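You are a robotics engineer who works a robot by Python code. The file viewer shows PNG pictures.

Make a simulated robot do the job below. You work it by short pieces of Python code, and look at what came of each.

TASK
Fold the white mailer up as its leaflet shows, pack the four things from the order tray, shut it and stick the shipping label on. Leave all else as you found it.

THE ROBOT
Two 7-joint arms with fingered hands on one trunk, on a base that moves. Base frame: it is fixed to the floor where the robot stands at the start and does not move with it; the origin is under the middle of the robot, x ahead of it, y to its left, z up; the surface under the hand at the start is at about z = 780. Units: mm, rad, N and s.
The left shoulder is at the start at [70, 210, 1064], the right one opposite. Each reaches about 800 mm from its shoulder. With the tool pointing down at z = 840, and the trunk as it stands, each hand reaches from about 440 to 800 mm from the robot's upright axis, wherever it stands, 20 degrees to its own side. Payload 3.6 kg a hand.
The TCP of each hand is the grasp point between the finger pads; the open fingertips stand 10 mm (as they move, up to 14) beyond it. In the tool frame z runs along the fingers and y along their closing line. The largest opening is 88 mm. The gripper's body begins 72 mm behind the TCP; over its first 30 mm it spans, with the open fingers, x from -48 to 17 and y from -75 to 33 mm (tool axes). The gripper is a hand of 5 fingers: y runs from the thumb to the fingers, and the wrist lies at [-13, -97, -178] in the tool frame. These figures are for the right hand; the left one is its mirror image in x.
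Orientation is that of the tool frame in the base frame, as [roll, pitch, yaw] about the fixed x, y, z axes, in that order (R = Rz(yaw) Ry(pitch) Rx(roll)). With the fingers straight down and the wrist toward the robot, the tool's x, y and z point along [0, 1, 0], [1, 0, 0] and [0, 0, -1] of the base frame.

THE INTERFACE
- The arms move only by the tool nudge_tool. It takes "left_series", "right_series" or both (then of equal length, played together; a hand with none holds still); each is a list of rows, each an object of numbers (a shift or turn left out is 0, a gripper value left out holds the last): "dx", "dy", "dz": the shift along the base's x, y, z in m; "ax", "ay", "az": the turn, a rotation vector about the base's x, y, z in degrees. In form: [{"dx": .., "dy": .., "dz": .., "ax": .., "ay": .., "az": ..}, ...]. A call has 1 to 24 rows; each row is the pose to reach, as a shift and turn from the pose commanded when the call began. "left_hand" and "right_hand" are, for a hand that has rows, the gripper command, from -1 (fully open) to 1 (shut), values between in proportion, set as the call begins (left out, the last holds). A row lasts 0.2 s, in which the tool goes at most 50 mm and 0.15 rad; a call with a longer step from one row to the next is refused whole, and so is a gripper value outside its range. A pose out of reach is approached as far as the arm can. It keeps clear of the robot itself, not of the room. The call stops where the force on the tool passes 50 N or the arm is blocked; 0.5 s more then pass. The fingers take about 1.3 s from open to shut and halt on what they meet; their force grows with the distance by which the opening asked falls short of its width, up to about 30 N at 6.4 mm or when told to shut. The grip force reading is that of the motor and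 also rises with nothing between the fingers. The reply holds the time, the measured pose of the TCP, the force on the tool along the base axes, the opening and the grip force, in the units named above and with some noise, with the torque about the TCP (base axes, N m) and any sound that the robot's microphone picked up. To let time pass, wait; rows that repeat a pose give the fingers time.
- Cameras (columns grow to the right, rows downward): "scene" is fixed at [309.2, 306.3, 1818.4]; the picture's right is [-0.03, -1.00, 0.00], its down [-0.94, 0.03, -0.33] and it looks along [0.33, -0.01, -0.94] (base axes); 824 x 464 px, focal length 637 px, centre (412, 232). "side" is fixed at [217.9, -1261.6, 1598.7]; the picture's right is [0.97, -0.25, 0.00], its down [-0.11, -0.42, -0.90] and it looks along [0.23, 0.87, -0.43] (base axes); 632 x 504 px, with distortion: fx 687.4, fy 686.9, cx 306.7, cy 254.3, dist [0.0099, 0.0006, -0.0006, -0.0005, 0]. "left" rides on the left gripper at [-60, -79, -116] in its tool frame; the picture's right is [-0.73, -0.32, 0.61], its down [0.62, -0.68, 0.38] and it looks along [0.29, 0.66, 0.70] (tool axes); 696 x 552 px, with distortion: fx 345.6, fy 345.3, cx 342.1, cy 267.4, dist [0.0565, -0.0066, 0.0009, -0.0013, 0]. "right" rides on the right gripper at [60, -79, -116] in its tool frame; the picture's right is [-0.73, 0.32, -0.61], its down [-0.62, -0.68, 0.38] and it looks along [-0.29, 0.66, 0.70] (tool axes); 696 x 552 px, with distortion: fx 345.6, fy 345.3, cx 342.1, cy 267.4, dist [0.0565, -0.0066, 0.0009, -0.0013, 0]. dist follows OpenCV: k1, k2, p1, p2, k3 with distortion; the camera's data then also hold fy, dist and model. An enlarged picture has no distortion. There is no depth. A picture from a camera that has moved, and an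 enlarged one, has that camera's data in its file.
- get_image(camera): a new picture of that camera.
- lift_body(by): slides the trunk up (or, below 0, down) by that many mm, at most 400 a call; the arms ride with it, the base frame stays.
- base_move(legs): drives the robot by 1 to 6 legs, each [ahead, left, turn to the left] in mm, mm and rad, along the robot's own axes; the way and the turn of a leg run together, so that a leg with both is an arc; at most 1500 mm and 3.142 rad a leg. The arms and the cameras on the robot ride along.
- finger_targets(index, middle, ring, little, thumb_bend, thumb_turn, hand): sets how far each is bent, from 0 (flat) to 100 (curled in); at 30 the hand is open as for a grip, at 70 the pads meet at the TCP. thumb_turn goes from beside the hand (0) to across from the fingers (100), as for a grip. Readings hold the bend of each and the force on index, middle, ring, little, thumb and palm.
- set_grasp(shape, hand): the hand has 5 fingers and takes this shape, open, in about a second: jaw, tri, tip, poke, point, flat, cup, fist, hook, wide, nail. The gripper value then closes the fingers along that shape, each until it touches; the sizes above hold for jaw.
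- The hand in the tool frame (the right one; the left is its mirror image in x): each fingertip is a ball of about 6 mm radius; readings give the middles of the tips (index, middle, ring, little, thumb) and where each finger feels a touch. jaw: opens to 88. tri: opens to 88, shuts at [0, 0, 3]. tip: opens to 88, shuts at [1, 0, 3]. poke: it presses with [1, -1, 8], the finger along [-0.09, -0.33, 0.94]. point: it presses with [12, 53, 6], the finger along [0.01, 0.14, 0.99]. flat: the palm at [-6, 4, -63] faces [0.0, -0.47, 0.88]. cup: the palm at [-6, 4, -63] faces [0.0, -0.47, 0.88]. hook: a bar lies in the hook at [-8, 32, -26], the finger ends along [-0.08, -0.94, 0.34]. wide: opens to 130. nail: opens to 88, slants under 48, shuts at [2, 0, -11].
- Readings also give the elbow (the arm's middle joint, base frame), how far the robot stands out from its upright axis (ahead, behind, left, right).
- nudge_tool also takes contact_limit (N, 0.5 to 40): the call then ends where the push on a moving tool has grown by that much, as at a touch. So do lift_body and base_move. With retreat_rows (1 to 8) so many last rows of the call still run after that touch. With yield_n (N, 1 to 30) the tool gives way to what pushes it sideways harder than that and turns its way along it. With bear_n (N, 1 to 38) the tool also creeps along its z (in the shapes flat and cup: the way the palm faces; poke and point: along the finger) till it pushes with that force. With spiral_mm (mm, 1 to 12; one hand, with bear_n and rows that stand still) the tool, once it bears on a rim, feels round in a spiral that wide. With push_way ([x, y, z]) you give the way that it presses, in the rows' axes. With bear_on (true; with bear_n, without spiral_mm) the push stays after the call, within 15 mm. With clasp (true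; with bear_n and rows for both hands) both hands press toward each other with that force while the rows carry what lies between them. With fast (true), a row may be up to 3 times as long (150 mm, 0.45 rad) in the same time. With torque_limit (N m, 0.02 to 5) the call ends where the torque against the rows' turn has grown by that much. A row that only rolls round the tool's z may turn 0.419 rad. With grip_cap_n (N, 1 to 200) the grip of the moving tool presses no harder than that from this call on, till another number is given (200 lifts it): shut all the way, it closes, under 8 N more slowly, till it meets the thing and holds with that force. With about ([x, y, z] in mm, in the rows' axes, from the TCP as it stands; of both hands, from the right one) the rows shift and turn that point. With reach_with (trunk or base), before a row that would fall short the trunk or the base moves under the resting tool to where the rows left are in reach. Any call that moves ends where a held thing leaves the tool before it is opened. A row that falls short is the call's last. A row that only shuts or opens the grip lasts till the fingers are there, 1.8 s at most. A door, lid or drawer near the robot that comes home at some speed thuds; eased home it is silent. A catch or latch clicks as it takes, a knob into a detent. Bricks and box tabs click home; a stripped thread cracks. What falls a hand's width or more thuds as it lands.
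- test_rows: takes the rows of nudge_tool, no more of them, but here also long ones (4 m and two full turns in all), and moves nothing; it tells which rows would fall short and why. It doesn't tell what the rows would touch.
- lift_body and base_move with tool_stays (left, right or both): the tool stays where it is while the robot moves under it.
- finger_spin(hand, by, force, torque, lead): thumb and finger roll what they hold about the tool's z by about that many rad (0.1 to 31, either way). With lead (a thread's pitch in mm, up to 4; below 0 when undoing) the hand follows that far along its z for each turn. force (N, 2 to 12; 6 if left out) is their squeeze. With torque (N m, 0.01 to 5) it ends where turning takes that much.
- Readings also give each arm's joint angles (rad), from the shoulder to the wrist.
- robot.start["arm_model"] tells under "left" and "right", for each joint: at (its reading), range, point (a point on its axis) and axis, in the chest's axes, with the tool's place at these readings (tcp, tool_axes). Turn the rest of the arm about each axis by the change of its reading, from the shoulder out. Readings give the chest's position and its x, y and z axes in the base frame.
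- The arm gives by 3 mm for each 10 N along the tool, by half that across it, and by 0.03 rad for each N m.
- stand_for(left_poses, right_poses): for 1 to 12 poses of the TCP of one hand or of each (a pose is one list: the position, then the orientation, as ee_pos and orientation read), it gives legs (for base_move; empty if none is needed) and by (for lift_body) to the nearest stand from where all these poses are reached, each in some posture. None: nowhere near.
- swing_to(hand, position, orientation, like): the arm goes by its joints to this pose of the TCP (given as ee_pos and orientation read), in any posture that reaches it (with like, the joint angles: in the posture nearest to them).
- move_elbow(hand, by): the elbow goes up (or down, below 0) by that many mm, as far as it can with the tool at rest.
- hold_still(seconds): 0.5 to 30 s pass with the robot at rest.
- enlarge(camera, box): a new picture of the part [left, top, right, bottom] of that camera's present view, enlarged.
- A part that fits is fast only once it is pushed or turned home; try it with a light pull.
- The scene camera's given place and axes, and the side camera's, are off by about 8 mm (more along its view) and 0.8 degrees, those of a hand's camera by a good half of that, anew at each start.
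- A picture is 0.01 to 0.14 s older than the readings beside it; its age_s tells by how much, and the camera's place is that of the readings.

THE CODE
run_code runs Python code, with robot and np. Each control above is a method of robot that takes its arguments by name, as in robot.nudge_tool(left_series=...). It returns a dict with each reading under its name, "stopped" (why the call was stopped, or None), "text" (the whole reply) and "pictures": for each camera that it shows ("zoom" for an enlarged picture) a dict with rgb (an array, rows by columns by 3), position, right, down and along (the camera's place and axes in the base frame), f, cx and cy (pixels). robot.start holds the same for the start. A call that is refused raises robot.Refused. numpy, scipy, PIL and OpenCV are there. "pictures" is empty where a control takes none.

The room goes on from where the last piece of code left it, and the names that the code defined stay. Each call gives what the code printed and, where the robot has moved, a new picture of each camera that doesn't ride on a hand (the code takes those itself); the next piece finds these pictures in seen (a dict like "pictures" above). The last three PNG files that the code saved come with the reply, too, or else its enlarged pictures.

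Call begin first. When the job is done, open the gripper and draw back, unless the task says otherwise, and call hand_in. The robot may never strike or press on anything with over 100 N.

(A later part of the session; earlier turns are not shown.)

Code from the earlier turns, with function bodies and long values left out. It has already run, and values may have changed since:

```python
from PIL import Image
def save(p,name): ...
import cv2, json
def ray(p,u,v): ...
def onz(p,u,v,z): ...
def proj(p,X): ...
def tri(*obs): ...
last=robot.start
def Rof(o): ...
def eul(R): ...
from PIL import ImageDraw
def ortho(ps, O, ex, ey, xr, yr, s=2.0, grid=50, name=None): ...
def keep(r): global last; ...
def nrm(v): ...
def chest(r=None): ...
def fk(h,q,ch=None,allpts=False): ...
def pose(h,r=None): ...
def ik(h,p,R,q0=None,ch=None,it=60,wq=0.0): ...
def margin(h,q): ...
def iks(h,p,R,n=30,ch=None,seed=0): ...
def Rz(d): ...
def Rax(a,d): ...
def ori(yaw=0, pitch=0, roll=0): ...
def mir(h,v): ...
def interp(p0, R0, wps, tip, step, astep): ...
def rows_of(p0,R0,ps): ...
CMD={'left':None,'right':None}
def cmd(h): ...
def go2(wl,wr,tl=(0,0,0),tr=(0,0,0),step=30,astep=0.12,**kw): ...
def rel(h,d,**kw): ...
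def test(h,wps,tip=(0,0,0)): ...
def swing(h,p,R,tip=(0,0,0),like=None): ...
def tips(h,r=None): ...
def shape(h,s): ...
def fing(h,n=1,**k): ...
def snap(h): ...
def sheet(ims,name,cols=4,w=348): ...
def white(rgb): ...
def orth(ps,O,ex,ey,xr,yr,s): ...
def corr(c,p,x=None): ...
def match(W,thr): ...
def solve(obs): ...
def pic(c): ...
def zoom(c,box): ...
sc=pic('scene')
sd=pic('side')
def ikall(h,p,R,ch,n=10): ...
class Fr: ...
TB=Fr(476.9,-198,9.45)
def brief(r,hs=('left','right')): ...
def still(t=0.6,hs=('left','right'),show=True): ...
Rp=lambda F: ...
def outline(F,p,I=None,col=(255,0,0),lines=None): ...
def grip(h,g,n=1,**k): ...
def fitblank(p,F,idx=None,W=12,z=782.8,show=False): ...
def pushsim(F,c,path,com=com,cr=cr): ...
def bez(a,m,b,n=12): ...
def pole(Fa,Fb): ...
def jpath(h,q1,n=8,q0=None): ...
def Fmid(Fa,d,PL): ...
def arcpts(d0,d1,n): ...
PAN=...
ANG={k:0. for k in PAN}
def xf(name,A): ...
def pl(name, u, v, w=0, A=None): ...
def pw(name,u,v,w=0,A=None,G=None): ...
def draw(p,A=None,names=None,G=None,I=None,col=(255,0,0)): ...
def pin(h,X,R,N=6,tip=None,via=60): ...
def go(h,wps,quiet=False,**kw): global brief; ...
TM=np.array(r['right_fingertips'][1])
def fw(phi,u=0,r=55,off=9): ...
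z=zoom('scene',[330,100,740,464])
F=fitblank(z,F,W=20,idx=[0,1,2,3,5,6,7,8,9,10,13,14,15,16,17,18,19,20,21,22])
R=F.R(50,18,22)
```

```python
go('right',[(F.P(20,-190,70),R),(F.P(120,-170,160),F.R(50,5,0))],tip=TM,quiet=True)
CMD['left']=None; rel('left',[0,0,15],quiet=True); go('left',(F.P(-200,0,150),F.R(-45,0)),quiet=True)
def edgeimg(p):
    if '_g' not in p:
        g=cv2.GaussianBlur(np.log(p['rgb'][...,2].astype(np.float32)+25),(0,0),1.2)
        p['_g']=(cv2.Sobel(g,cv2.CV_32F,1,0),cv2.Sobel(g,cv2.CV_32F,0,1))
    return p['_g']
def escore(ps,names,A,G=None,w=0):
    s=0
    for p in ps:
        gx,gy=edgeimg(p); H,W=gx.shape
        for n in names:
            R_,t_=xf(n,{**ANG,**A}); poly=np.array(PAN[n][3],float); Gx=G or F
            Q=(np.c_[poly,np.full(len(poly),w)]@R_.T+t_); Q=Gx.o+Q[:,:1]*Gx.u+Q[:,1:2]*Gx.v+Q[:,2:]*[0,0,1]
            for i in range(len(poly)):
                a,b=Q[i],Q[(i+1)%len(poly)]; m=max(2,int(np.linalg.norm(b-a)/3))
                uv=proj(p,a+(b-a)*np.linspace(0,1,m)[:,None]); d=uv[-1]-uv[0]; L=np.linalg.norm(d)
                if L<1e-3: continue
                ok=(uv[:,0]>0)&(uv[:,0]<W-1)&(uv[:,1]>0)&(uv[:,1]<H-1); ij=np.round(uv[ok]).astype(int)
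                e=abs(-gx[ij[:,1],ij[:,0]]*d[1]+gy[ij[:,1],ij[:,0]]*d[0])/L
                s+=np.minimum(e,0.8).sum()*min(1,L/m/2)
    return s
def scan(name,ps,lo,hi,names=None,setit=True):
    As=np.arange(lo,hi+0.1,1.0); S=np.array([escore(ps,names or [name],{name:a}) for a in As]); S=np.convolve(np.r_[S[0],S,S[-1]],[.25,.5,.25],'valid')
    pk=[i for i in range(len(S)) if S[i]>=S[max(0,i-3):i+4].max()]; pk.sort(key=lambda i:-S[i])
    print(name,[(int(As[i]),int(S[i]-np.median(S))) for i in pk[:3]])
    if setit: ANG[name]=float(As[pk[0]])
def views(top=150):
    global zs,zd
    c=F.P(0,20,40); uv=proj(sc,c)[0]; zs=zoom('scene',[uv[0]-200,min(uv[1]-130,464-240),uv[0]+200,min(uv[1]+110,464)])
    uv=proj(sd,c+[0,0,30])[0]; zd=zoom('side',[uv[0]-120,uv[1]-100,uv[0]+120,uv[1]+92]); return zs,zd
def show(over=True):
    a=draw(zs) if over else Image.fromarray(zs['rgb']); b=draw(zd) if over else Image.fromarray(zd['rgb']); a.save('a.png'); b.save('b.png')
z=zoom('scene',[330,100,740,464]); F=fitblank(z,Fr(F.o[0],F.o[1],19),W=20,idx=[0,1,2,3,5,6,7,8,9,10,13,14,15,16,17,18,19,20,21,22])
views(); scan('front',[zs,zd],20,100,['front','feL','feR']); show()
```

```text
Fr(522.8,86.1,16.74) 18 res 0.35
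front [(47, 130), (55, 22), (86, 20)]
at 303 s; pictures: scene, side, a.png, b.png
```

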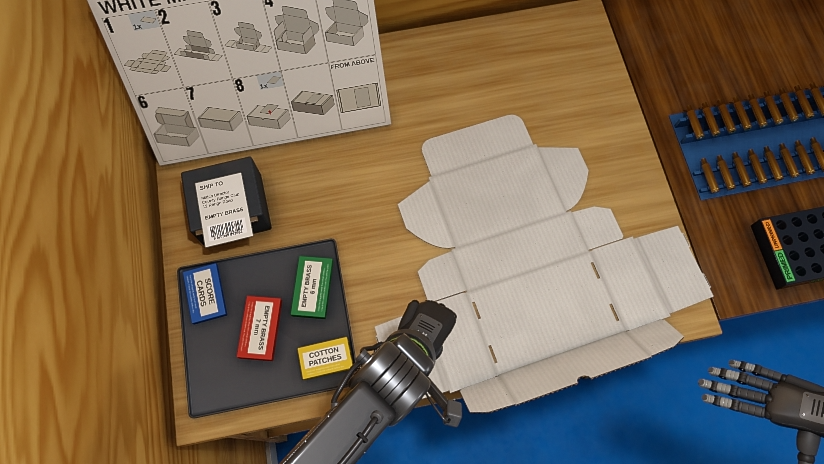

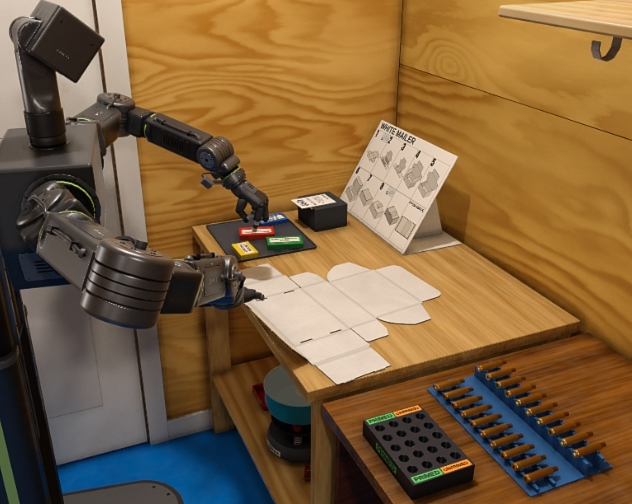

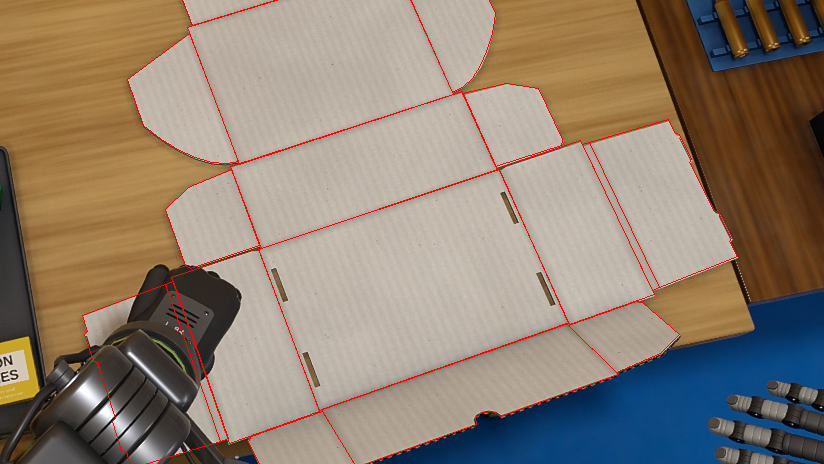

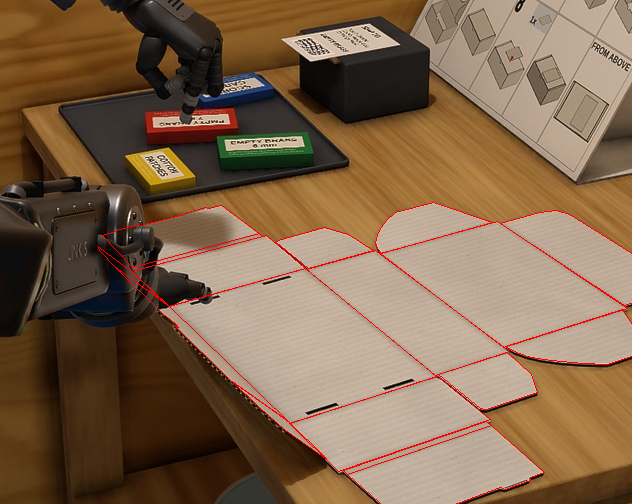

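```python
r=fing('right',1,index=0,middle=0,ring=22,little=28); TM=np.array(r['right_fingertips'][1]); print(r['right_fingertips'])
pin('left',F.P(0,22),F.R(-68,0),N=12,via=120)
R=F.R(40,3,0)
go('right',[(F.P(40,-175,70),R),(fw(38,-8,62),R)],tip=TM,step=15)
for ph in (70,90,105,116):
    go('right',[(fw(ph-10,-8,62),R),(fw(ph,-8,62),R)],tip=TM,step=5,quiet=True); r=still(0.8); print(r.get('right_touch'))
views(); F=fitblank(zs,F,W=12,idx=[2,3,7,8,9,10,13,14,19,20,21,22]); scan('front',[zs,zd],80,130,['front','feL','feR']); show()
```

```text
[[10.1, 81.1, -21.0], [-8.8, 87.6, -15.4], [-24.0, 60.2, -3.9], [-37.2, 49.8, -17.3], [91.2, -29.7, -70.3]]
L p=[544.2  93.9 791.1] F=[ 0.7 -2.1 10.6] ff=[11.7, 0.2, 0.0, 0.1, 0.0, 0.1] w=0.0 q=[1.36, 0.64, -1.93, 1.53, 1.32, -0.43, 0.13]
R p=[346.4 -11.5 795.4] F=[ 0.5  0.1 -0.4] ff=[0.0, 0.0, 0.1, 0.0, 0.0, 0.0] w=131.3 q=[1.18, 0.67, -1.96, 2.18, 0.32, -0.79, 1.02]
L p=[543.4  95.5 786.2] F=[ 0.7 -1.9 10.7] ff=[12.2, 0.1, 0.0, 0.0, 0.1, 0.1] w=0.0 q=[1.35, 0.64, -1.93, 1.52, 1.32, -0.43, 0.12]
R p=[369.7  -4.7 817.8] F=[-2.1 -0.6 -1.7] ff=[0.1, 2.8, 0.1, 0.1, 0.0, 0.0] w=131.3 q=[1.27, 0.65, -1.94, 2.16, 0.46, -0.77, 0.97]
[None, [-12.5, 100.5, -23.3], None, None, None]
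L p=[543.4  95.6 786.7] F=[-0.1  0.2 13.1] ff=[13.3, 0.0, 0.0, 0.0, 0.0, 0.0] w=0.0 q=[1.35, 0.64, -1.93, 1.51, 1.32, -0.43, 0.11]
R p=[390.4   2.5 828. ] F=[-2.  -2.4  6.1] ff=[0.0, 9.2, 0.0, 0.0, 0.1, 0.1] w=131.3 q=[1.31, 0.64, -1.94, 2.12, 0.49, -0.72, 0.96]
[None, [-11.2, 93.7, -13.2], None, None, None]
L p=[543.7  95.5 786.1] F=[-1.9 -0.2 12.4] ff=[12.2, 0.0, 0.0, 0.0, 0.0, 0.0] w=0.0 q=[1.35, 0.64, -1.93, 1.51, 1.32, -0.43, 0.12]
R p=[406.    4.7 824.3] F=[-2.1 -2.   0.1] ff=[0.0, 4.7, 0.1, 0.0, 0.0, 0.0] w=131.3 q=[1.33, 0.6, -1.94, 2.05, 0.56, -0.7, 0.93]
[None, [-7.3, 100.2, -22.2], None, None, None]
L p=[544.1  95.2 786.2] F=[ 1.2 -0.  12.4] ff=[12.2, 0.0, 0.0, 0.0, 0.0, 0.1] w=0.0 q=[1.34, 0.64, -1.93, 1.51, 1.32, -0.43, 0.11]
R p=[416.6   9.  825.5] F=[-4.4 -0.8  6.2] ff=[0.0, 9.4, 11.8, 0.0, 0.1, 0.0] w=131.3 q=[1.33, 0.59, -1.94, 2.01, 0.57, -0.67, 0.92]
[None, [-6.9, 92.0, -16.0], [-28.1, 61.2, 1.8], None, None]
Fr(523.0,88.9,16.18) 10 res 0.28
front [(107, 95), (85, 77), (117, 7)]
at 324 s; pictures: scene, side, a.png, b.png
```

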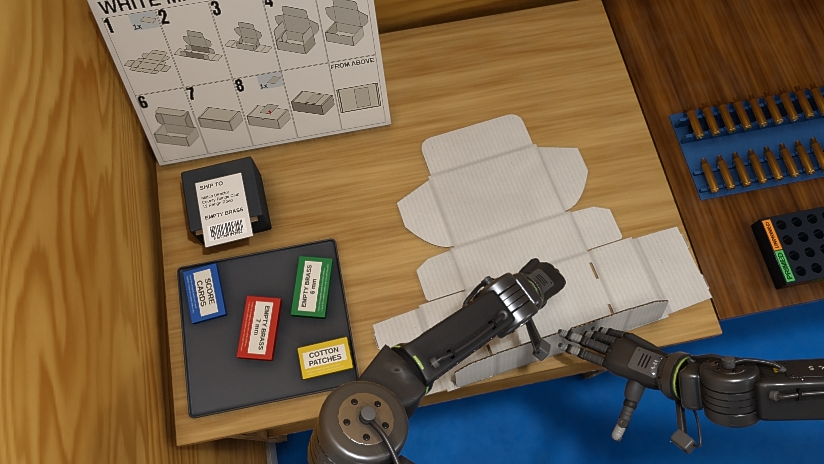

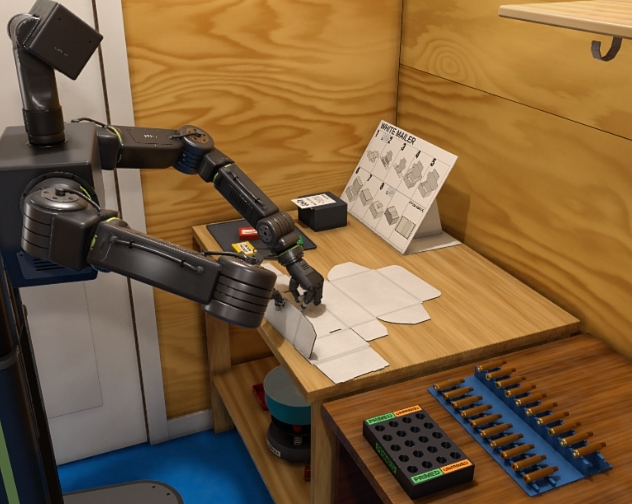

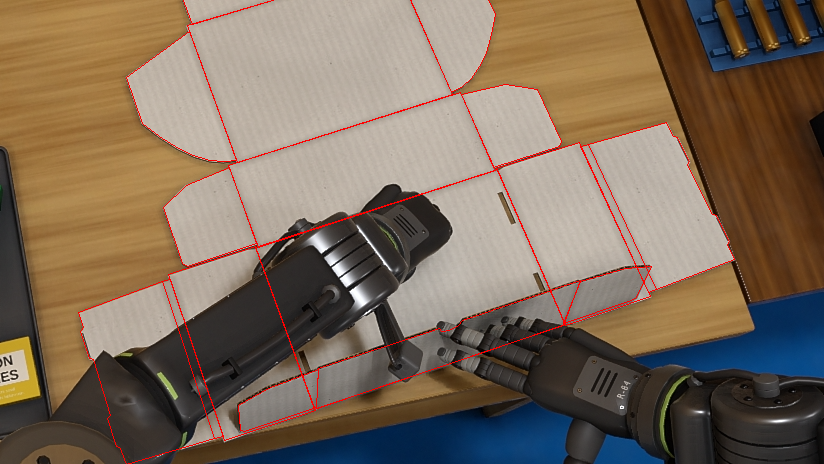

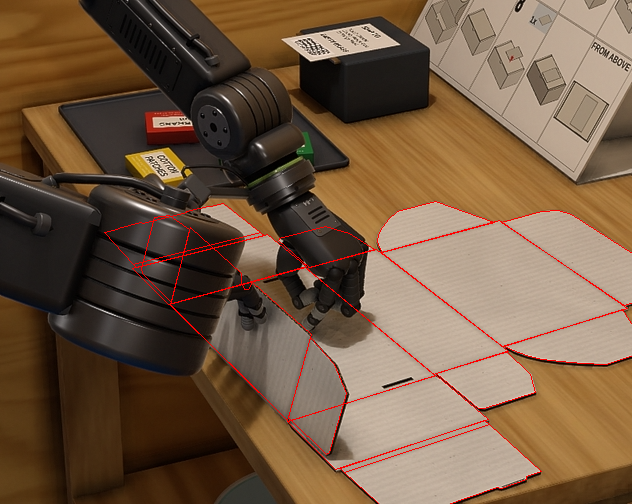

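```python
print(tips('right'),F.L(tips('right')),last['right_bend'])
go('right',[(fw(105,-8,66),R),(fw(90,-4,66),R),(fw(75,0,66),R)],tip=TM,step=4); still()
go('right',[(fw(50,10,75),R)],tip=TM,step=6); r=still(); print(r['right_fingertips'])
views(); scan('front',[zs,zd],60,100,['front','feL','feR']); show()
```

```text
[[452.5  80.5 852.5]
 [473.   78.5 850.3]
 [468.5  43.  831.2]
 [476.4  26.3 845.5]
 [321.9  30.5 894.1]] [[ -11.5  -70.1   69.7]
 [  -3.9  -50.9   67.5]
 [  28.9  -65.1   48.4]
 [  47.1  -62.2   62.7]
 [   0.  -209.4  111.3]] [0.0, 0.0, 24.0, 28.0, 22.0, 5.0]
R p=[376.3  -5.4 825.1] F=[-2.5  2.8  4.3] ff=[0.0, 8.1, 0.6, 2.2, 0.0, 0.1] w=131.3 q=[1.31, 0.66, -1.96, 2.17, 0.46, -0.75, 0.98]
L p=[544.2  95.1 786.3] F=[ 1.1 -0.5 13.2] ff=[13.5, 0.0, 0.1, 0.1, 0.0, 0.0] w=0.0 q=[1.35, 0.64, -1.93, 1.52, 1.32, -0.43, 0.12]
R p=[377.1  -6.6 824. ] F=[-1.9  2.5  2.5] ff=[0.1, 0.1, 0.0, 0.0, 0.0, 0.1] w=131.3 q=[1.31, 0.66, -1.96, 2.16, 0.47, -0.75, 0.98]
R p=[350.8 -24.5 814.9] F=[ 0.3 -0.6  0.3] ff=[0.1, 0.0, 0.0, 0.0, 0.1, 0.1] w=131.3 q=[1.25, 0.73, -1.97, 2.24, 0.38, -0.78, 0.99]
L p=[544.2  95.1 786.2] F=[ 0.5 -0.1 12.1] ff=[12.4, 0.1, 0.1, 0.1, 0.0, 0.1] w=0.0 q=[1.35, 0.64, -1.93, 1.52, 1.32, -0.43, 0.12]
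R p=[351.  -24.7 814.8] F=[-0.  -0.3  0.2] ff=[0.0, 0.1, 0.0, 0.0, 0.0, 0.0] w=131.3 q=[1.25, 0.73, -1.97, 2.24, 0.38, -0.78, 0.99]
[[10.1, 81.1, -21.0], [-9.0, 89.4, -15.9], [-23.7, 60.3, -3.5], [-37.0, 51.1, -18.4], [91.2, -29.7, -70.3]]
front [(69, 144), (87, 48), (60, 34)]
at 331 s; pictures: scene, side, a.png, b.png
```

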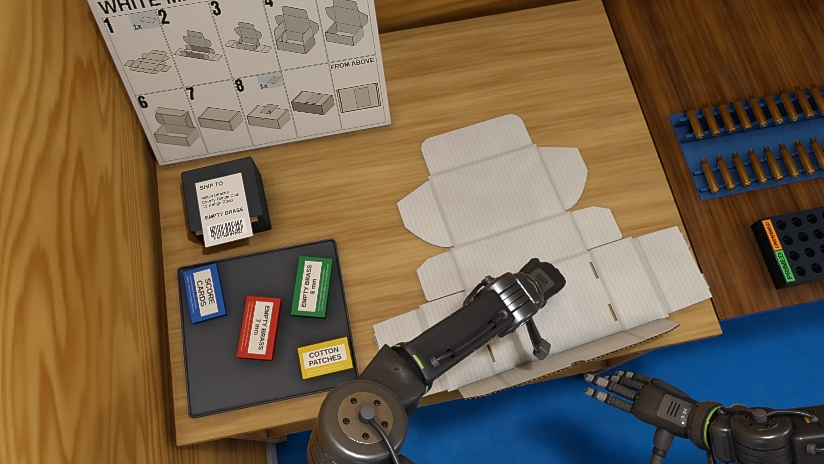

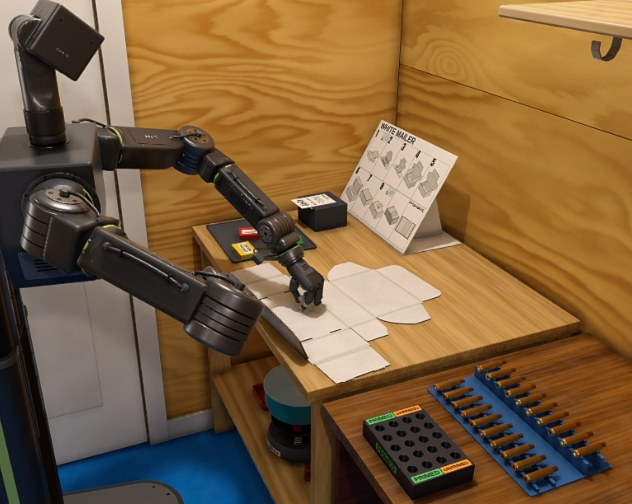

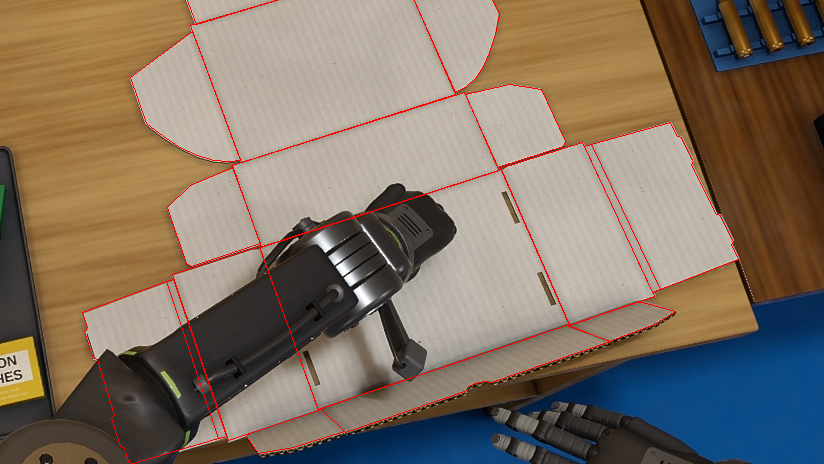

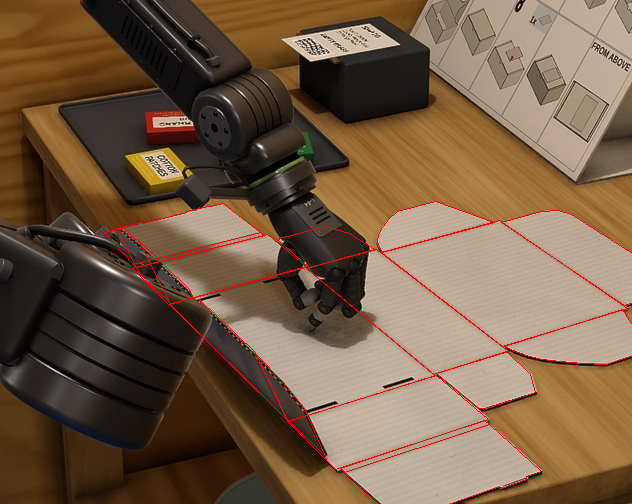

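```python
CMD['left']=None; rel('left',[0,0,12],quiet=True)
pin('left',F.P(0,38),F.R(-68,0),N=12,via=16)
R=F.R(35,8,0)
go('right',[(fw(58,-5,50,14),R)],tip=TM,step=15,quiet=True)
for ph in (90,110,126):
    go('right',[(fw(ph-12,-5,50),R),(fw(ph,-5,50),R)],tip=TM,step=5,quiet=True); r=still(0.8,('right',)); print(r.get('right_touch'),r['right_fingertips'][1])
views(); F=fitblank(zs,F,W=12,idx=[2,3,7,8,9,10,13,14,19,20,21,22]); scan('front',[zs,zd],100,145,['front','feL','feR']); show()
go('right',[(fw(ph,-5,50),R) for ph in (110,95,80,65)],tip=TM,step=5,quiet=True); still(1.0,('right',))
views(); scan('front',[zs,zd],65,110,['front','feL','feR'])
still(5.0,show=False);views(); scan('front',[zs,zd],65,110,['front','feL','feR'])
```

```text
L p=[561.6 104.  790.8] F=[ 1.8 -2.   9.3] ff=[11.6, 0.0, 0.1, 0.1, 0.0, 0.0] w=0.0 q=[1.34, 0.63, -1.9, 1.45, 1.43, -0.43, -0.02]
R p=[385.3  10.5 804.8] F=[-1.2 -0.5 -0.7] ff=[0.1, 1.6, 0.0, 0.0, 0.0, 0.0] w=131.3 q=[1.13, 0.64, -1.86, 2.11, 0.26, -0.8, 1.09]
[None, [-11.7, 103.4, -27.8], None, None, None] [-8.0, 96.8, -26.9]
R p=[402.8  15.4 804.7] F=[-2.1 -0.7  0.9] ff=[0.1, 2.5, 0.0, 0.0, 0.1, 0.0] w=131.2 q=[1.17, 0.61, -1.87, 2.05, 0.3, -0.76, 1.08]
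[None, [-13.0, 98.0, -19.6], None, None, None] [-8.2, 91.7, -18.9]
R p=[412.5  17.9 802.2] F=[-1.1 -1.7  5.9] ff=[0.0, 0.1, 5.3, 0.1, 0.0, 0.1] w=130.9 q=[1.16, 0.59, -1.86, 2.0, 0.3, -0.73, 1.07]
[None, None, [-33.3, 66.7, -1.2], None, None] [-0.1, 83.4, -11.4]
Fr(524.2,88.4,16.48) 10 res 0.19
front [(120, 126), (144, -6), (100, -17)]
R p=[366.5   3.6 797.2] F=[-0.   0.2  0. ] ff=[0.1, 0.1, 0.0, 0.0, 0.1, 0.0] w=131.6 q=[1.1, 0.66, -1.88, 2.15, 0.19, -0.82, 1.12]
front [(90, 171), (65, 20), (110, -9)]
front [(90, 172), (65, 20), (110, -8)]
at 354 s; pictures: scene, side, a.png, b.png
```

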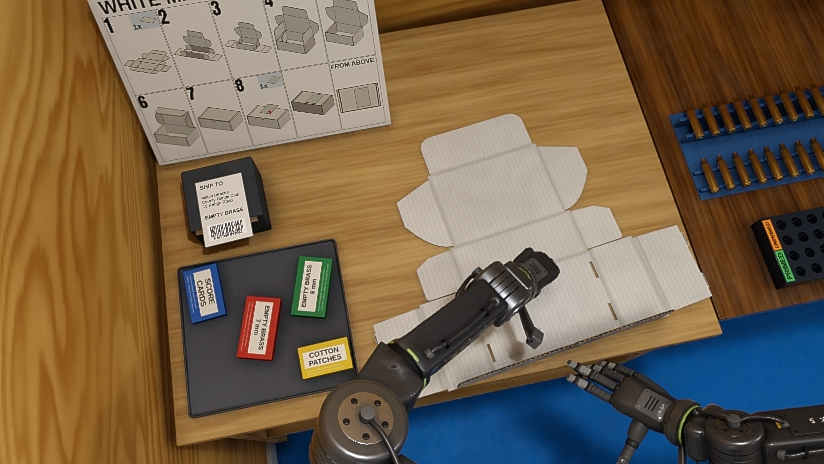

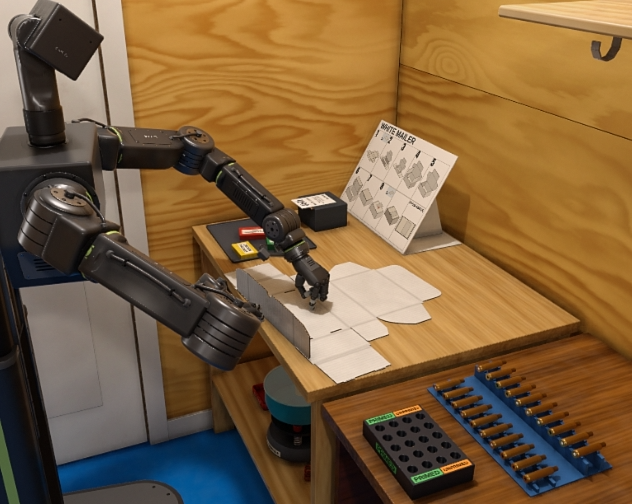

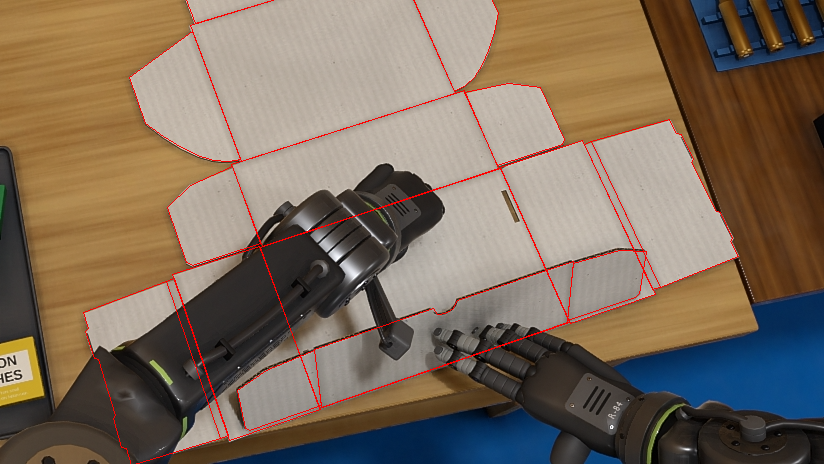

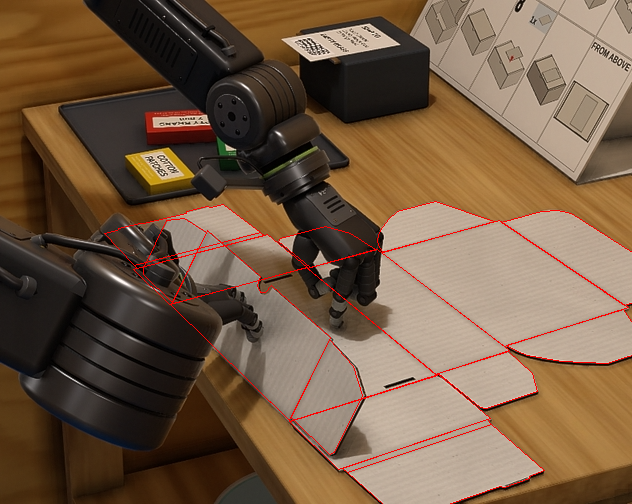

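```python
CMD['left']=None; rel('left',[0,0,14],quiet=True)
go('right',[(F.P(60,-170,90),F.R(35,8)),(F.P(260,-100,170),F.R(20,0))],tip=TM,quiet=True)
shape('right','poke'); r=shape('right','poke'); PK=np.array(r['right_fingertips'][0])
c1=TB.P(-368,72); F1=Fr(c1[0],c1[1],9.45-80); PL=pole(F,F1); print(PL,F.L([*PL,783]),TB.L([*PL,783]))
def sweep(Fs,name='a.png'):
    I=ortho([pic('scene')],[0,0,782],[0,-1,0],[1,0,0],(-700,400),(150,1000),s=0.9,grid=100); d=ImageDraw.Draw(I)
    for i,G in enumerate(Fs):
        for n in PAN:
            poly=PAN[n][3]; d.line([((-p[1]+700)*0.9,(1000-p[0])*0.9) for p in [pw(n,u,v,0,None,G) for u,v in poly+poly[:1]]],fill=(255,int(255*i/max(1,len(Fs)-1)),0))
    I.save(name)
sweep([Fmid(F,d,PL) for d in np.linspace(-25,F1.th-F.th,3)])
for d in np.linspace(0,F1.th-F.th,9):
    G=Fmid(F,d,PL); T=TB.L([pw(n,u,v,0,None,G) for n in PAN for u,v in PAN[n][3]]); print(round(d),T[:,0].min().round(),T[:,0].max().round(),TB.L(G.P(150,153)))
```

```text
[552.4 151.9] [-52.9  45.1   0.2] [-332.8  131.9    0.2]
0 -556.0 7.0 [-144.6  263.9    0. ]
-11 -563.0 -3.0 [-123.1  226.     0. ]
-22 -575.0 -11.0 [-109.1  184.7    0. ]
-33 -581.0 -28.0 [-103.2  141.6    0. ]
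-44 -577.0 -26.0 [-105.5   98.     0. ]
-54 -565.0 -8.0 [-116.    55.8    0. ]
-65 -544.0 6.0 [-134.2   16.2    0. ]
-76 -516.0 9.0 [-159.6  -19.2    0. ]
-87 -481.0 1.0 [-191.3  -49.2    0. ]
at 359 s; pictures: scene, side, a.png
```

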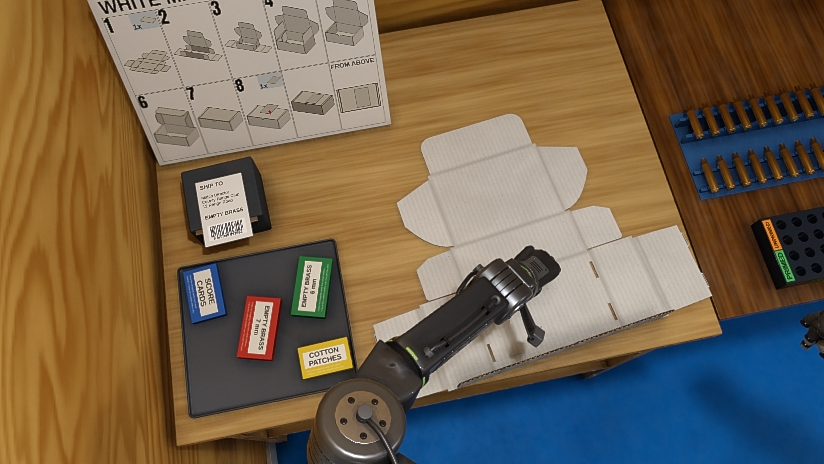

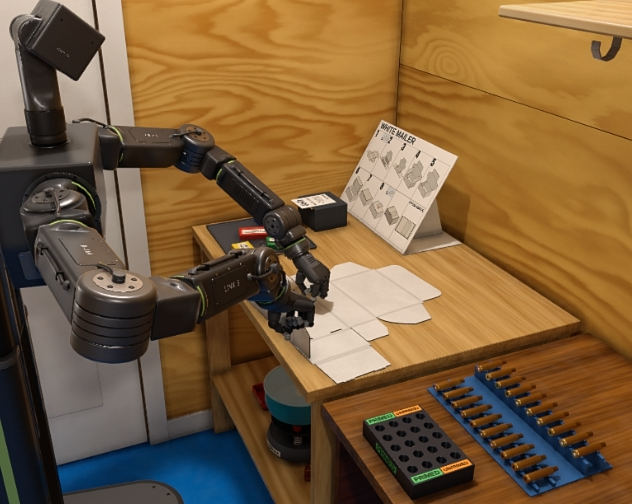

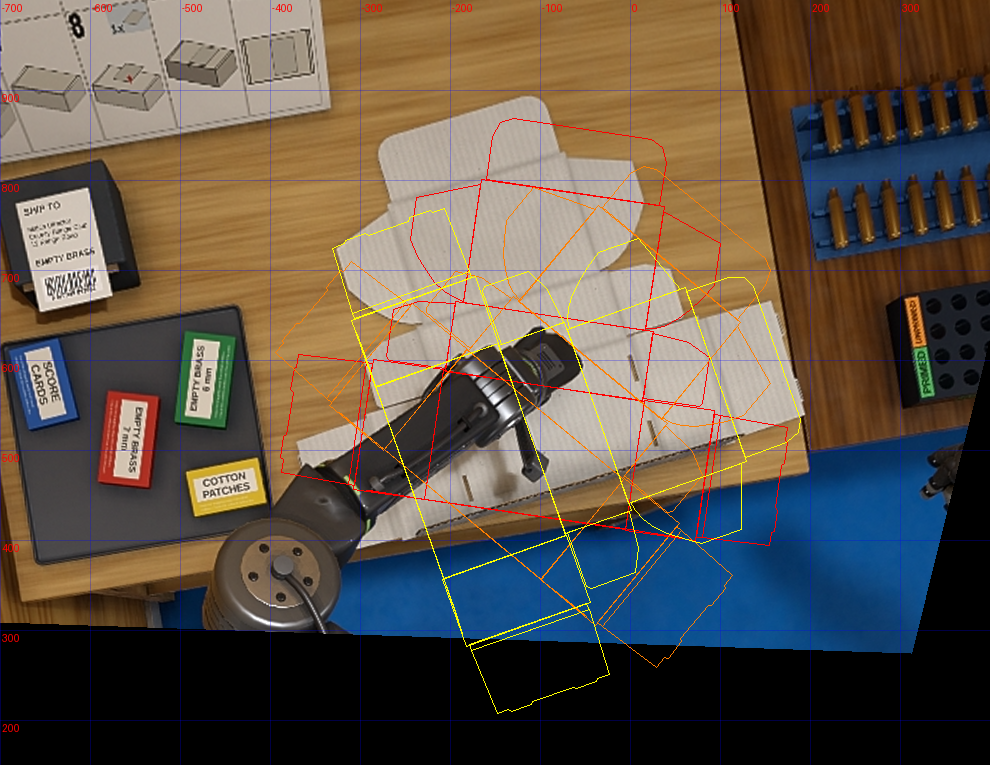

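```python
pin('left',np.r_[PL,782.8],ori(-42,0),N=7,via=16)
R=ori(20,18); X=F.P(150,160)
go('right',[(X+[-60,-60,130],R),(X+[0,0,60],R),(X+[0,0,14],R)],tip=PK,quiet=True)
r=go('right',(X+[0,0,-3],R),tip=PK,step=2,contact_limit=2); print(tips('right')[0],F.L(tips('right')[0]),r.get('right_touch'))
PL=tips('left')[0][:2]; print(PL)
zt=(pose('right')[0]+R@PK)[2]
def arcpts(d0,d1,n,c,zt,Rf): return [(np.r_[Fmid(F,d,PL).P(*c)[:2],zt],Rf(d)) for d in np.linspace(d0,d1,n)]
Rf=lambda d:ori(20-d*0.2,18+d*0.25)
r=go('right',arcpts(0,-30,22,(146,151),zt,Rf),tip=PK,step=10,bear_n=2); still()
z=zoom('scene',[330,100,740,464]); Fb=fitblank(z,Fmid(F,-30,PL),W=25,idx=[0,1,2,3,5,6,7,8,9,10,13,14,15,16,17,18,19,20,21,22]); draw(z,G=Fb).save('a.png'); print(TB.L(Fb.o))
```

```text
L p=[551.4 153.7 791.9] F=[ 1.3 -1.   6.2] ff=[6.3, 0.1, 0.0, 0.1, 0.1, 0.0] w=0.0 q=[1.32, 0.78, -1.89, 1.57, 1.18, -0.45, 0.28]
R p=[723.7 -15.7 787.3] F=[-0.2  0.1  0.6] ff=[0.3, 0.0, 0.1, 0.0, 0.0, 0.0] w=0.1 q=[1.16, 0.05, -1.71, 0.58, 0.69, -0.26, 0.89]
stopped in row 8 (right hand): the force on the tool changed by as much as was asked; the commanded pose now lies on the row's line, as far along as the tool got
[723.5 -14.1 785.2] [154.8 162.1   2.4] [[1.9, -1.9, 8.1], None, None, None, None]
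[551.  154.8]
R p=[606.4 -65.9 790.8] F=[1.1 0.7 4.2] ff=[4.2, 0.1, 0.0, 0.0, 0.0, 0.0] w=0.1 q=[1.12, 0.54, -1.64, 1.44, 0.49, -0.59, 1.0]
L p=[552.1 155.  790.1] F=[ 1.9 -1.5  6.1] ff=[4.8, 0.1, 0.1, 0.0, 0.0, 0.0] w=0.0 q=[1.32, 0.78, -1.88, 1.57, 1.18, -0.45, 0.28]
R p=[606.4 -65.7 790.6] F=[1.3 0.5 3.7] ff=[3.7, 0.0, 0.0, 0.0, 0.0, 0.1] w=0.1 q=[1.12, 0.54, -1.64, 1.44, 0.49, -0.59, 1.0]
Fr(489.7,114.2,-10.79) 4 res 16.24
[-305.9   63.9    0. ]
at 376 s; pictures: scene, side, a.png
```

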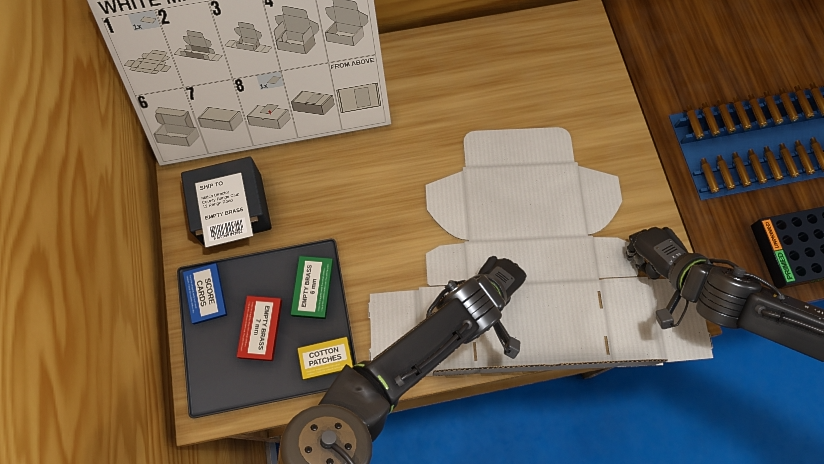

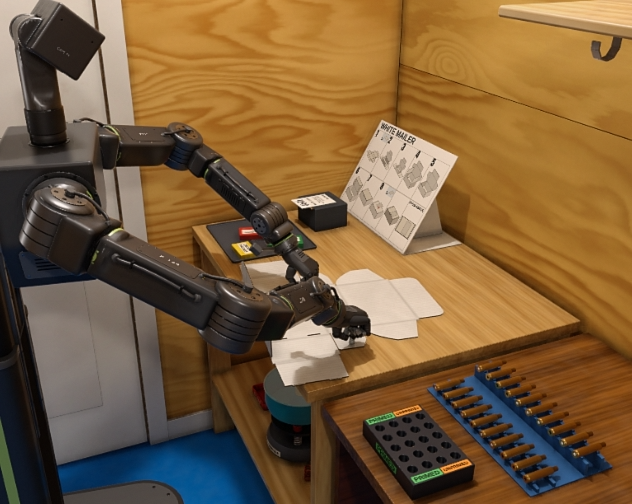

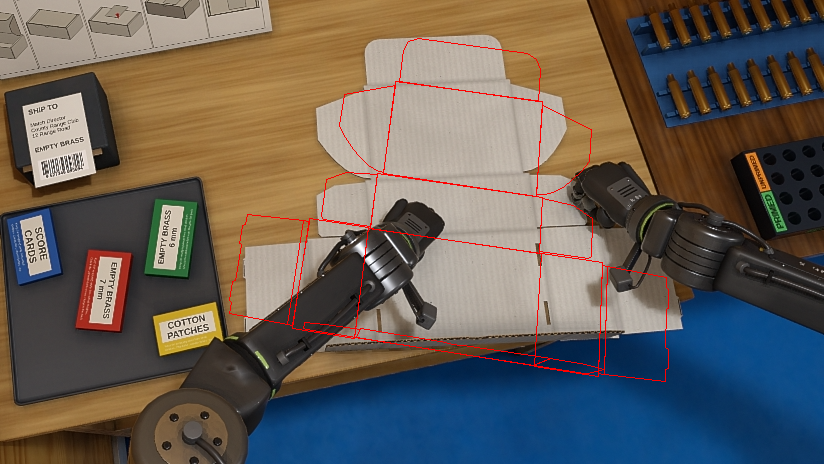

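```python
CMD['right']=None; rel('right',[0,0,20],quiet=True)
IDX=[0,1,2,3,5,6,7,8,9,10,13,14,15,16,17,18,19,20,21,22]
z=zoom('scene',[330,100,740,464]); F=fitblank(z,Fmid(F,-16,PL),W=25,idx=IDX); print(F.L([*PL,783]))
r=keep(robot.nudge_tool(left_series=[{'dx':0}]*8,bear_n=4,bear_on=True))
R=ori(20,8); X=F.P(192,88); print(TB.L(X))
go('right',[(X+[0,0,25],R),(X+[0,0,14],R)],tip=PK,quiet=True)
r=go('right',(X+[0,0,-3],R),tip=PK,step=2,contact_limit=2.5); print(tips('right')[0],F.L(tips('right')[0]),r.get('right_touch'))
zt=(pose('right')[0]+R@PK)[2]
dmax=[d for d in range(0,-60,-1) if TB.L(Fmid(F,d,PL).P(188,77))[1]>14][-1]; print(dmax)
Rf=lambda d:ori(20-d*0.5,8+d*0.2)
r=go('right',arcpts(0,dmax,22,(188,77),zt,Rf),tip=PK,step=10,bear_n=3.5); still()
z=zoom('scene',[330,100,740,464]); Fb=fitblank(z,Fmid(F,dmax+2,PL),W=25,idx=IDX); draw(z,G=Fb).save('a.png'); print(TB.L(Fb.o))
```

```text
Fr(500.0,100.1,0.62) 15 res 0.26
[-54.2  51.6   0.2]
[-87.  129.2   0. ]
R p=[592.5 -92.4 788.1] F=[ 0.5 -0.4  1.4] ff=[1.7, 0.0, 0.1, 0.0, 0.0, 0.1] w=0.1 q=[1.09, 0.6, -1.61, 1.52, 0.48, -0.7, 1.06]
stopped in row 8 (right hand): the force on the tool changed by as much as was asked; the commanded pose now lies on the row's line, as far along as the tool got
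[592.  -90.4 785.9] [191.5  90.    3.1] [[3.9, 2.5, 8.1], None, None, None, None]
-25
R p=[475.8 -76.2 790.6] F=[2.2 0.2 2.2] ff=[3.5, 0.0, 0.1, 0.1, 0.0, 0.0] w=0.1 q=[1.05, 0.76, -1.65, 1.92, 0.46, -0.82, 0.98]
L p=[550.3 156.4 789.2] F=[-1.1  0.7  5.8] ff=[4.2, 0.0, 0.1, 0.1, 0.0, 0.0] w=0.0 q=[1.32, 0.78, -1.89, 1.56, 1.19, -0.45, 0.27]
R p=[475.6 -76.3 790.7] F=[ 1.9 -0.3  2.4] ff=[3.8, 0.0, 0.0, 0.0, 0.0, 0.0] w=0.1 q=[1.05, 0.76, -1.65, 1.92, 0.46, -0.82, 0.98]
Fr(473.8,124.8,-20.51) 15 res 0.27
[-318.9   49.9    0. ]
at 389 s; pictures: scene, side, a.png
```

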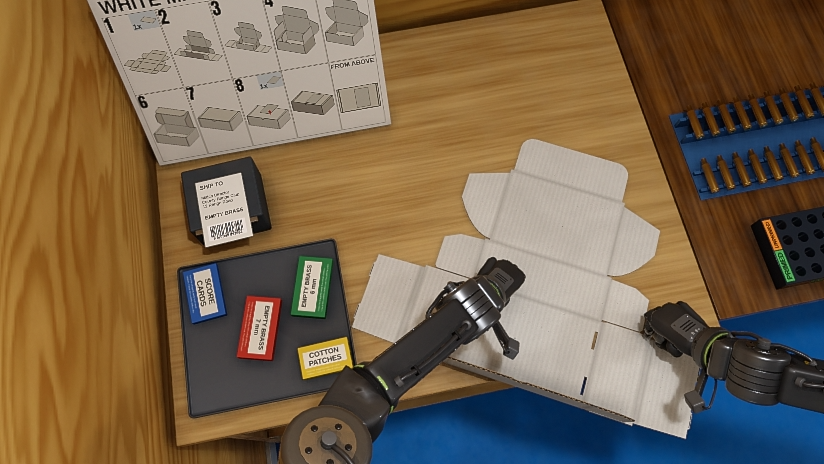

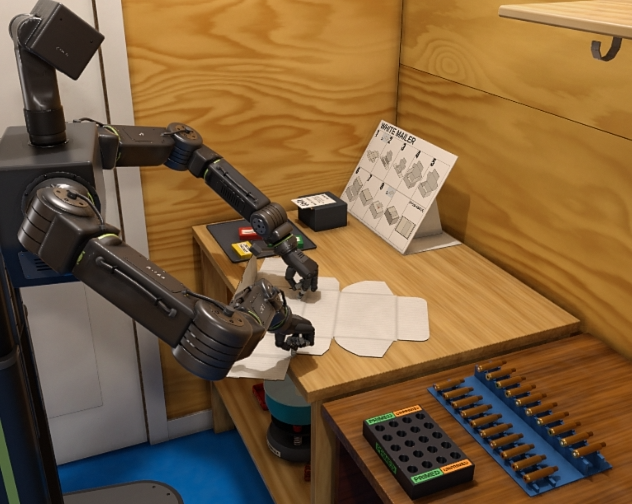

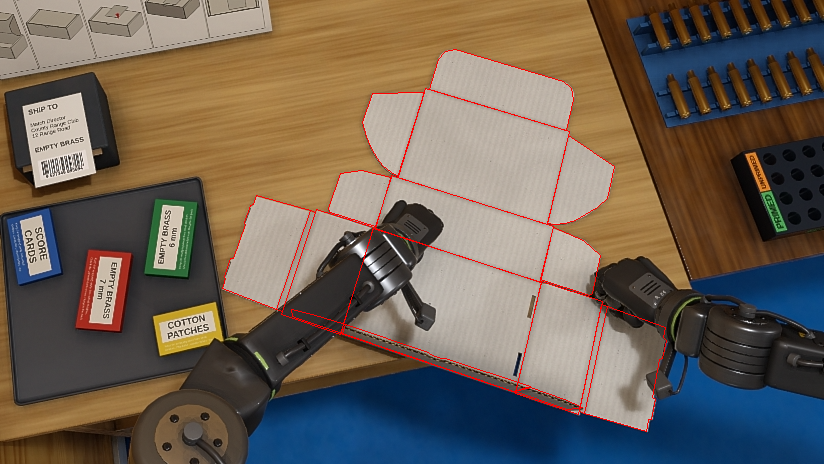

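```python
F=Fb; PL=tips('left')[0][:2]; CMD['right']=None
R0=pose('right')[1]; X=pose('right')[0]+R0@PK; cN=F.L(X)[:2]; zt=X[2]; print(cN,F.L([*PL,783]))
Rf=lambda d:Rz(-d*0.7)@R0
r=go('right',arcpts(-1,-10,10,cN+[2,0],zt,Rf),tip=PK,step=8); print(TB.L(tips('right')[0]))
z=zoom('scene',[330,100,740,464]); Fb=fitblank(z,Fmid(F,-10,PL),W=25,idx=IDX); draw(z,G=Fb).save('a.png'); print(TB.L(Fb.o))
```

```text
[186.9  70.7] [-56.   53.1   0.2]
R p=[435.3 -63.6 790.5] F=[ 0.  -1.3  1.7] ff=[2.3, 0.0, 0.0, 0.1, 0.0, 0.0] w=0.1 q=[1.02, 0.78, -1.68, 2.02, 0.42, -0.82, 0.94]
[-141.5  -19.9    5.8]
Fr(465.7,139.3,-29.95) 14 res 0.24
[-334.6   44.3    0. ]
at 392 s; pictures: scene, side, a.png
```

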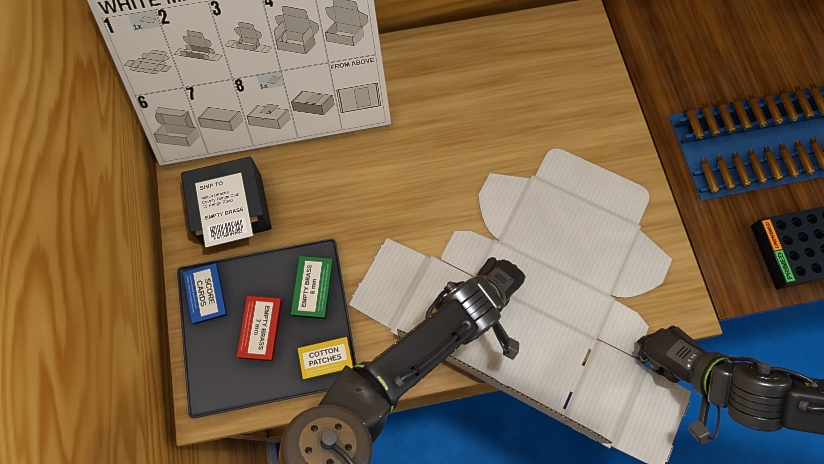

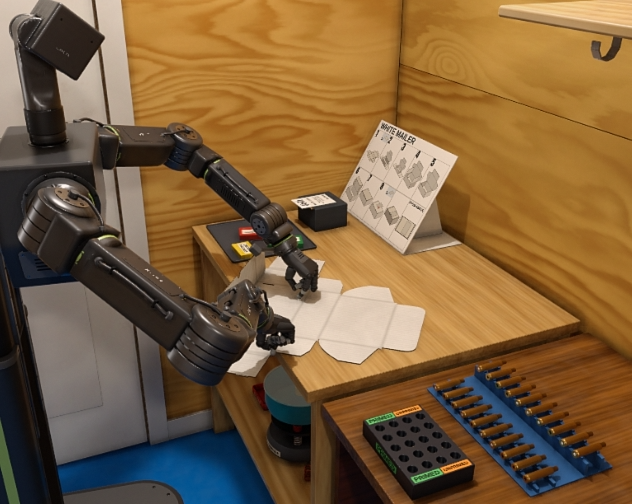

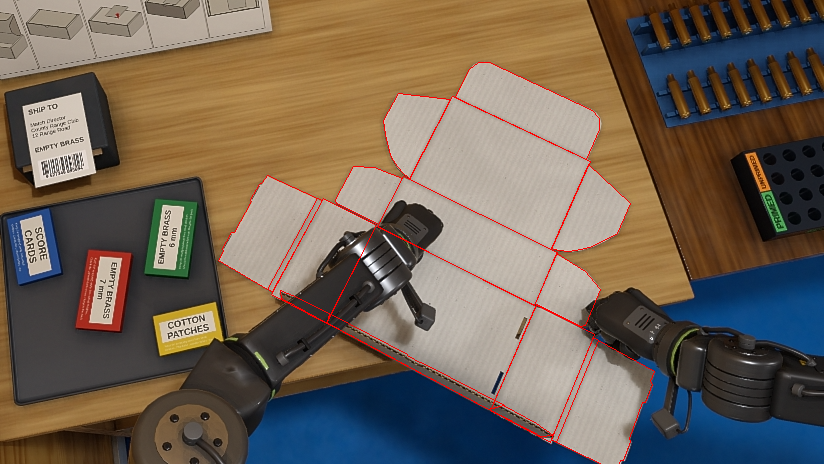

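```python
F=Fb; rel('right',[0,0,12],quiet=True)
Rf=lambda d:ori(40-d*1.0,0)
W=[(F.P(203,92,18),Rf(0)),(F.P(203,92,-7),Rf(0))]+arcpts(-2,-38,19,(198,77),782.8-7,Rf)
r=test('right',W,tip=PK)
if 'every row' in r['text']:
    go('right',W,tip=PK,step=8); still()
    z=zoom('scene',[330,100,740,464]); Fb=fitblank(z,Fmid(F,-38,PL),W=25,idx=IDX); draw(z,G=Fb).save('a.png'); print(TB.L(Fb.o))
```

```text
every row is in reach
right fingertips at the last pose, as now bent (base frame): [[315.0, 45.0, 774.0], [323.0, 40.0, 816.0], [336.0, 34.0, 824.0], [345.0, 31.0, 829.0], [311.0, 42.0, 811.0]]
R p=[315.3  44.2 776.8] F=[ 0.1 -1.4 -0.4] ff=[0.9, 0.0, 0.1, 0.0, 0.0, 0.0] w=0.1 q=[1.12, 0.49, -1.9, 2.05, 0.62, -0.73, 0.53]
L p=[550.5 156.9 788. ] F=[-1.5  1.5  5.4] ff=[7.8, 0.0, 0.1, 0.0, 0.2, 0.0] w=0.0 q=[1.31, 0.78, -1.88, 1.56, 1.19, -0.45, 0.27]
R p=[315.2  44.4 777. ] F=[ 0.6 -0.8 -0. ] ff=[0.2, 0.0, 0.1, 0.0, 0.1, 0.0] w=0.1 q=[1.12, 0.49, -1.9, 2.05, 0.62, -0.73, 0.53]
Fr(463.2,200.3,-64.71) 12 res 0.35
[-395.2   51.8    0. ]
at 404 s; pictures: scene, side, a.png
```

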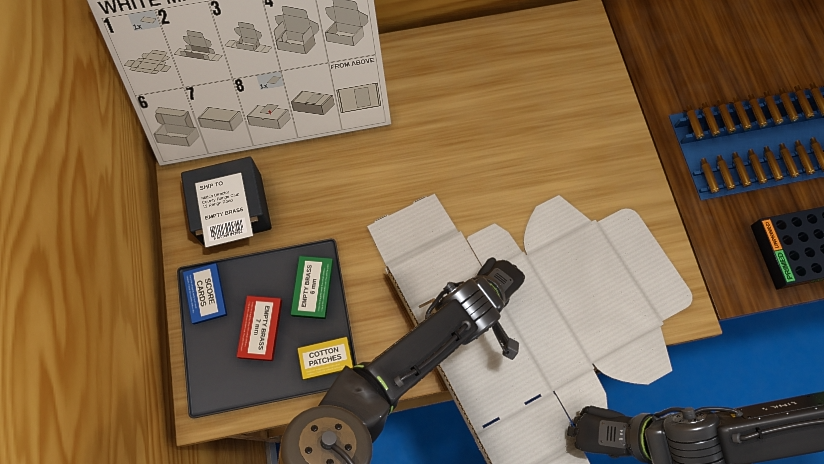

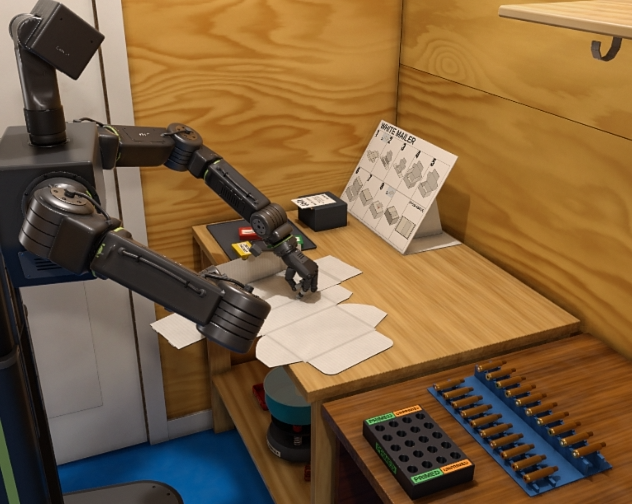

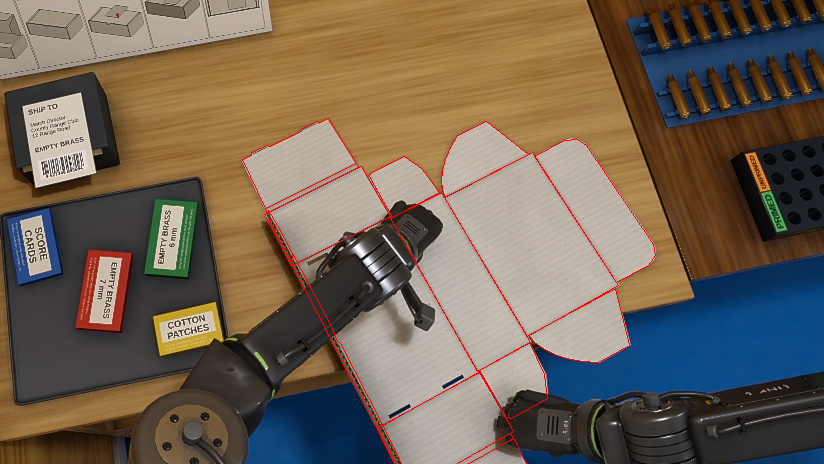

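```python
F=Fb
go('right',[(F.P(215,100,-7),cmd('right')[1]),(F.P(215,105,60),cmd('right')[1]),(F.P(215,230,90),ori(60,0))],tip=PK,quiet=True)
r=fing('right',3,index=0,middle=0,ring=0,little=0,thumb_bend=20,thumb_turn=0); TI=np.array(r['right_fingertips'][0]); print(r['right_fingertips'])
CMD['left']=None; rel('left',[0,0,14],quiet=True)
pin('left',F.P(30,35),F.R(15,0),N=14,via=16)
def bw(phi,u,r=62,off=9): return pw('back',u,72+r,-off,{'back':phi})
R=F.R(90+22,33,25)
W=[(F.P(200,215,40),R),(F.P(200,200,-35),R),(F.P(128,135,-35),R),(bw(-3,128),R),(bw(25,125),R),(bw(35,90),R),(bw(60,85),R),(bw(90,85),R),(bw(125,85),R)]
r=test('right',W,tip=TI)
```

```text
[[10.0, 77.6, -16.5], [-8.7, 89.3, -15.9], [-28.3, 82.1, -20.1], [-45.1, 64.5, -30.6], [91.7, -30.9, -70.6]]
L p=[452.8 156.  791.6] F=[ 2.2 -1.4 12.4] ff=[13.3, 0.0, 0.0, 0.0, 0.0, 0.0] w=0.0 q=[1.24, 0.98, -1.87, 1.92, 0.92, -0.48, 0.38]
every row is in reach
right fingertips at the last pose, as now bent (base frame): [[406.0, 123.0, 843.0], [425.0, 118.0, 836.0], [432.0, 100.0, 828.0], [429.0, 75.0, 819.0], [264.0, 89.0, 861.0]]
at 417 s; pictures: scene, side
```

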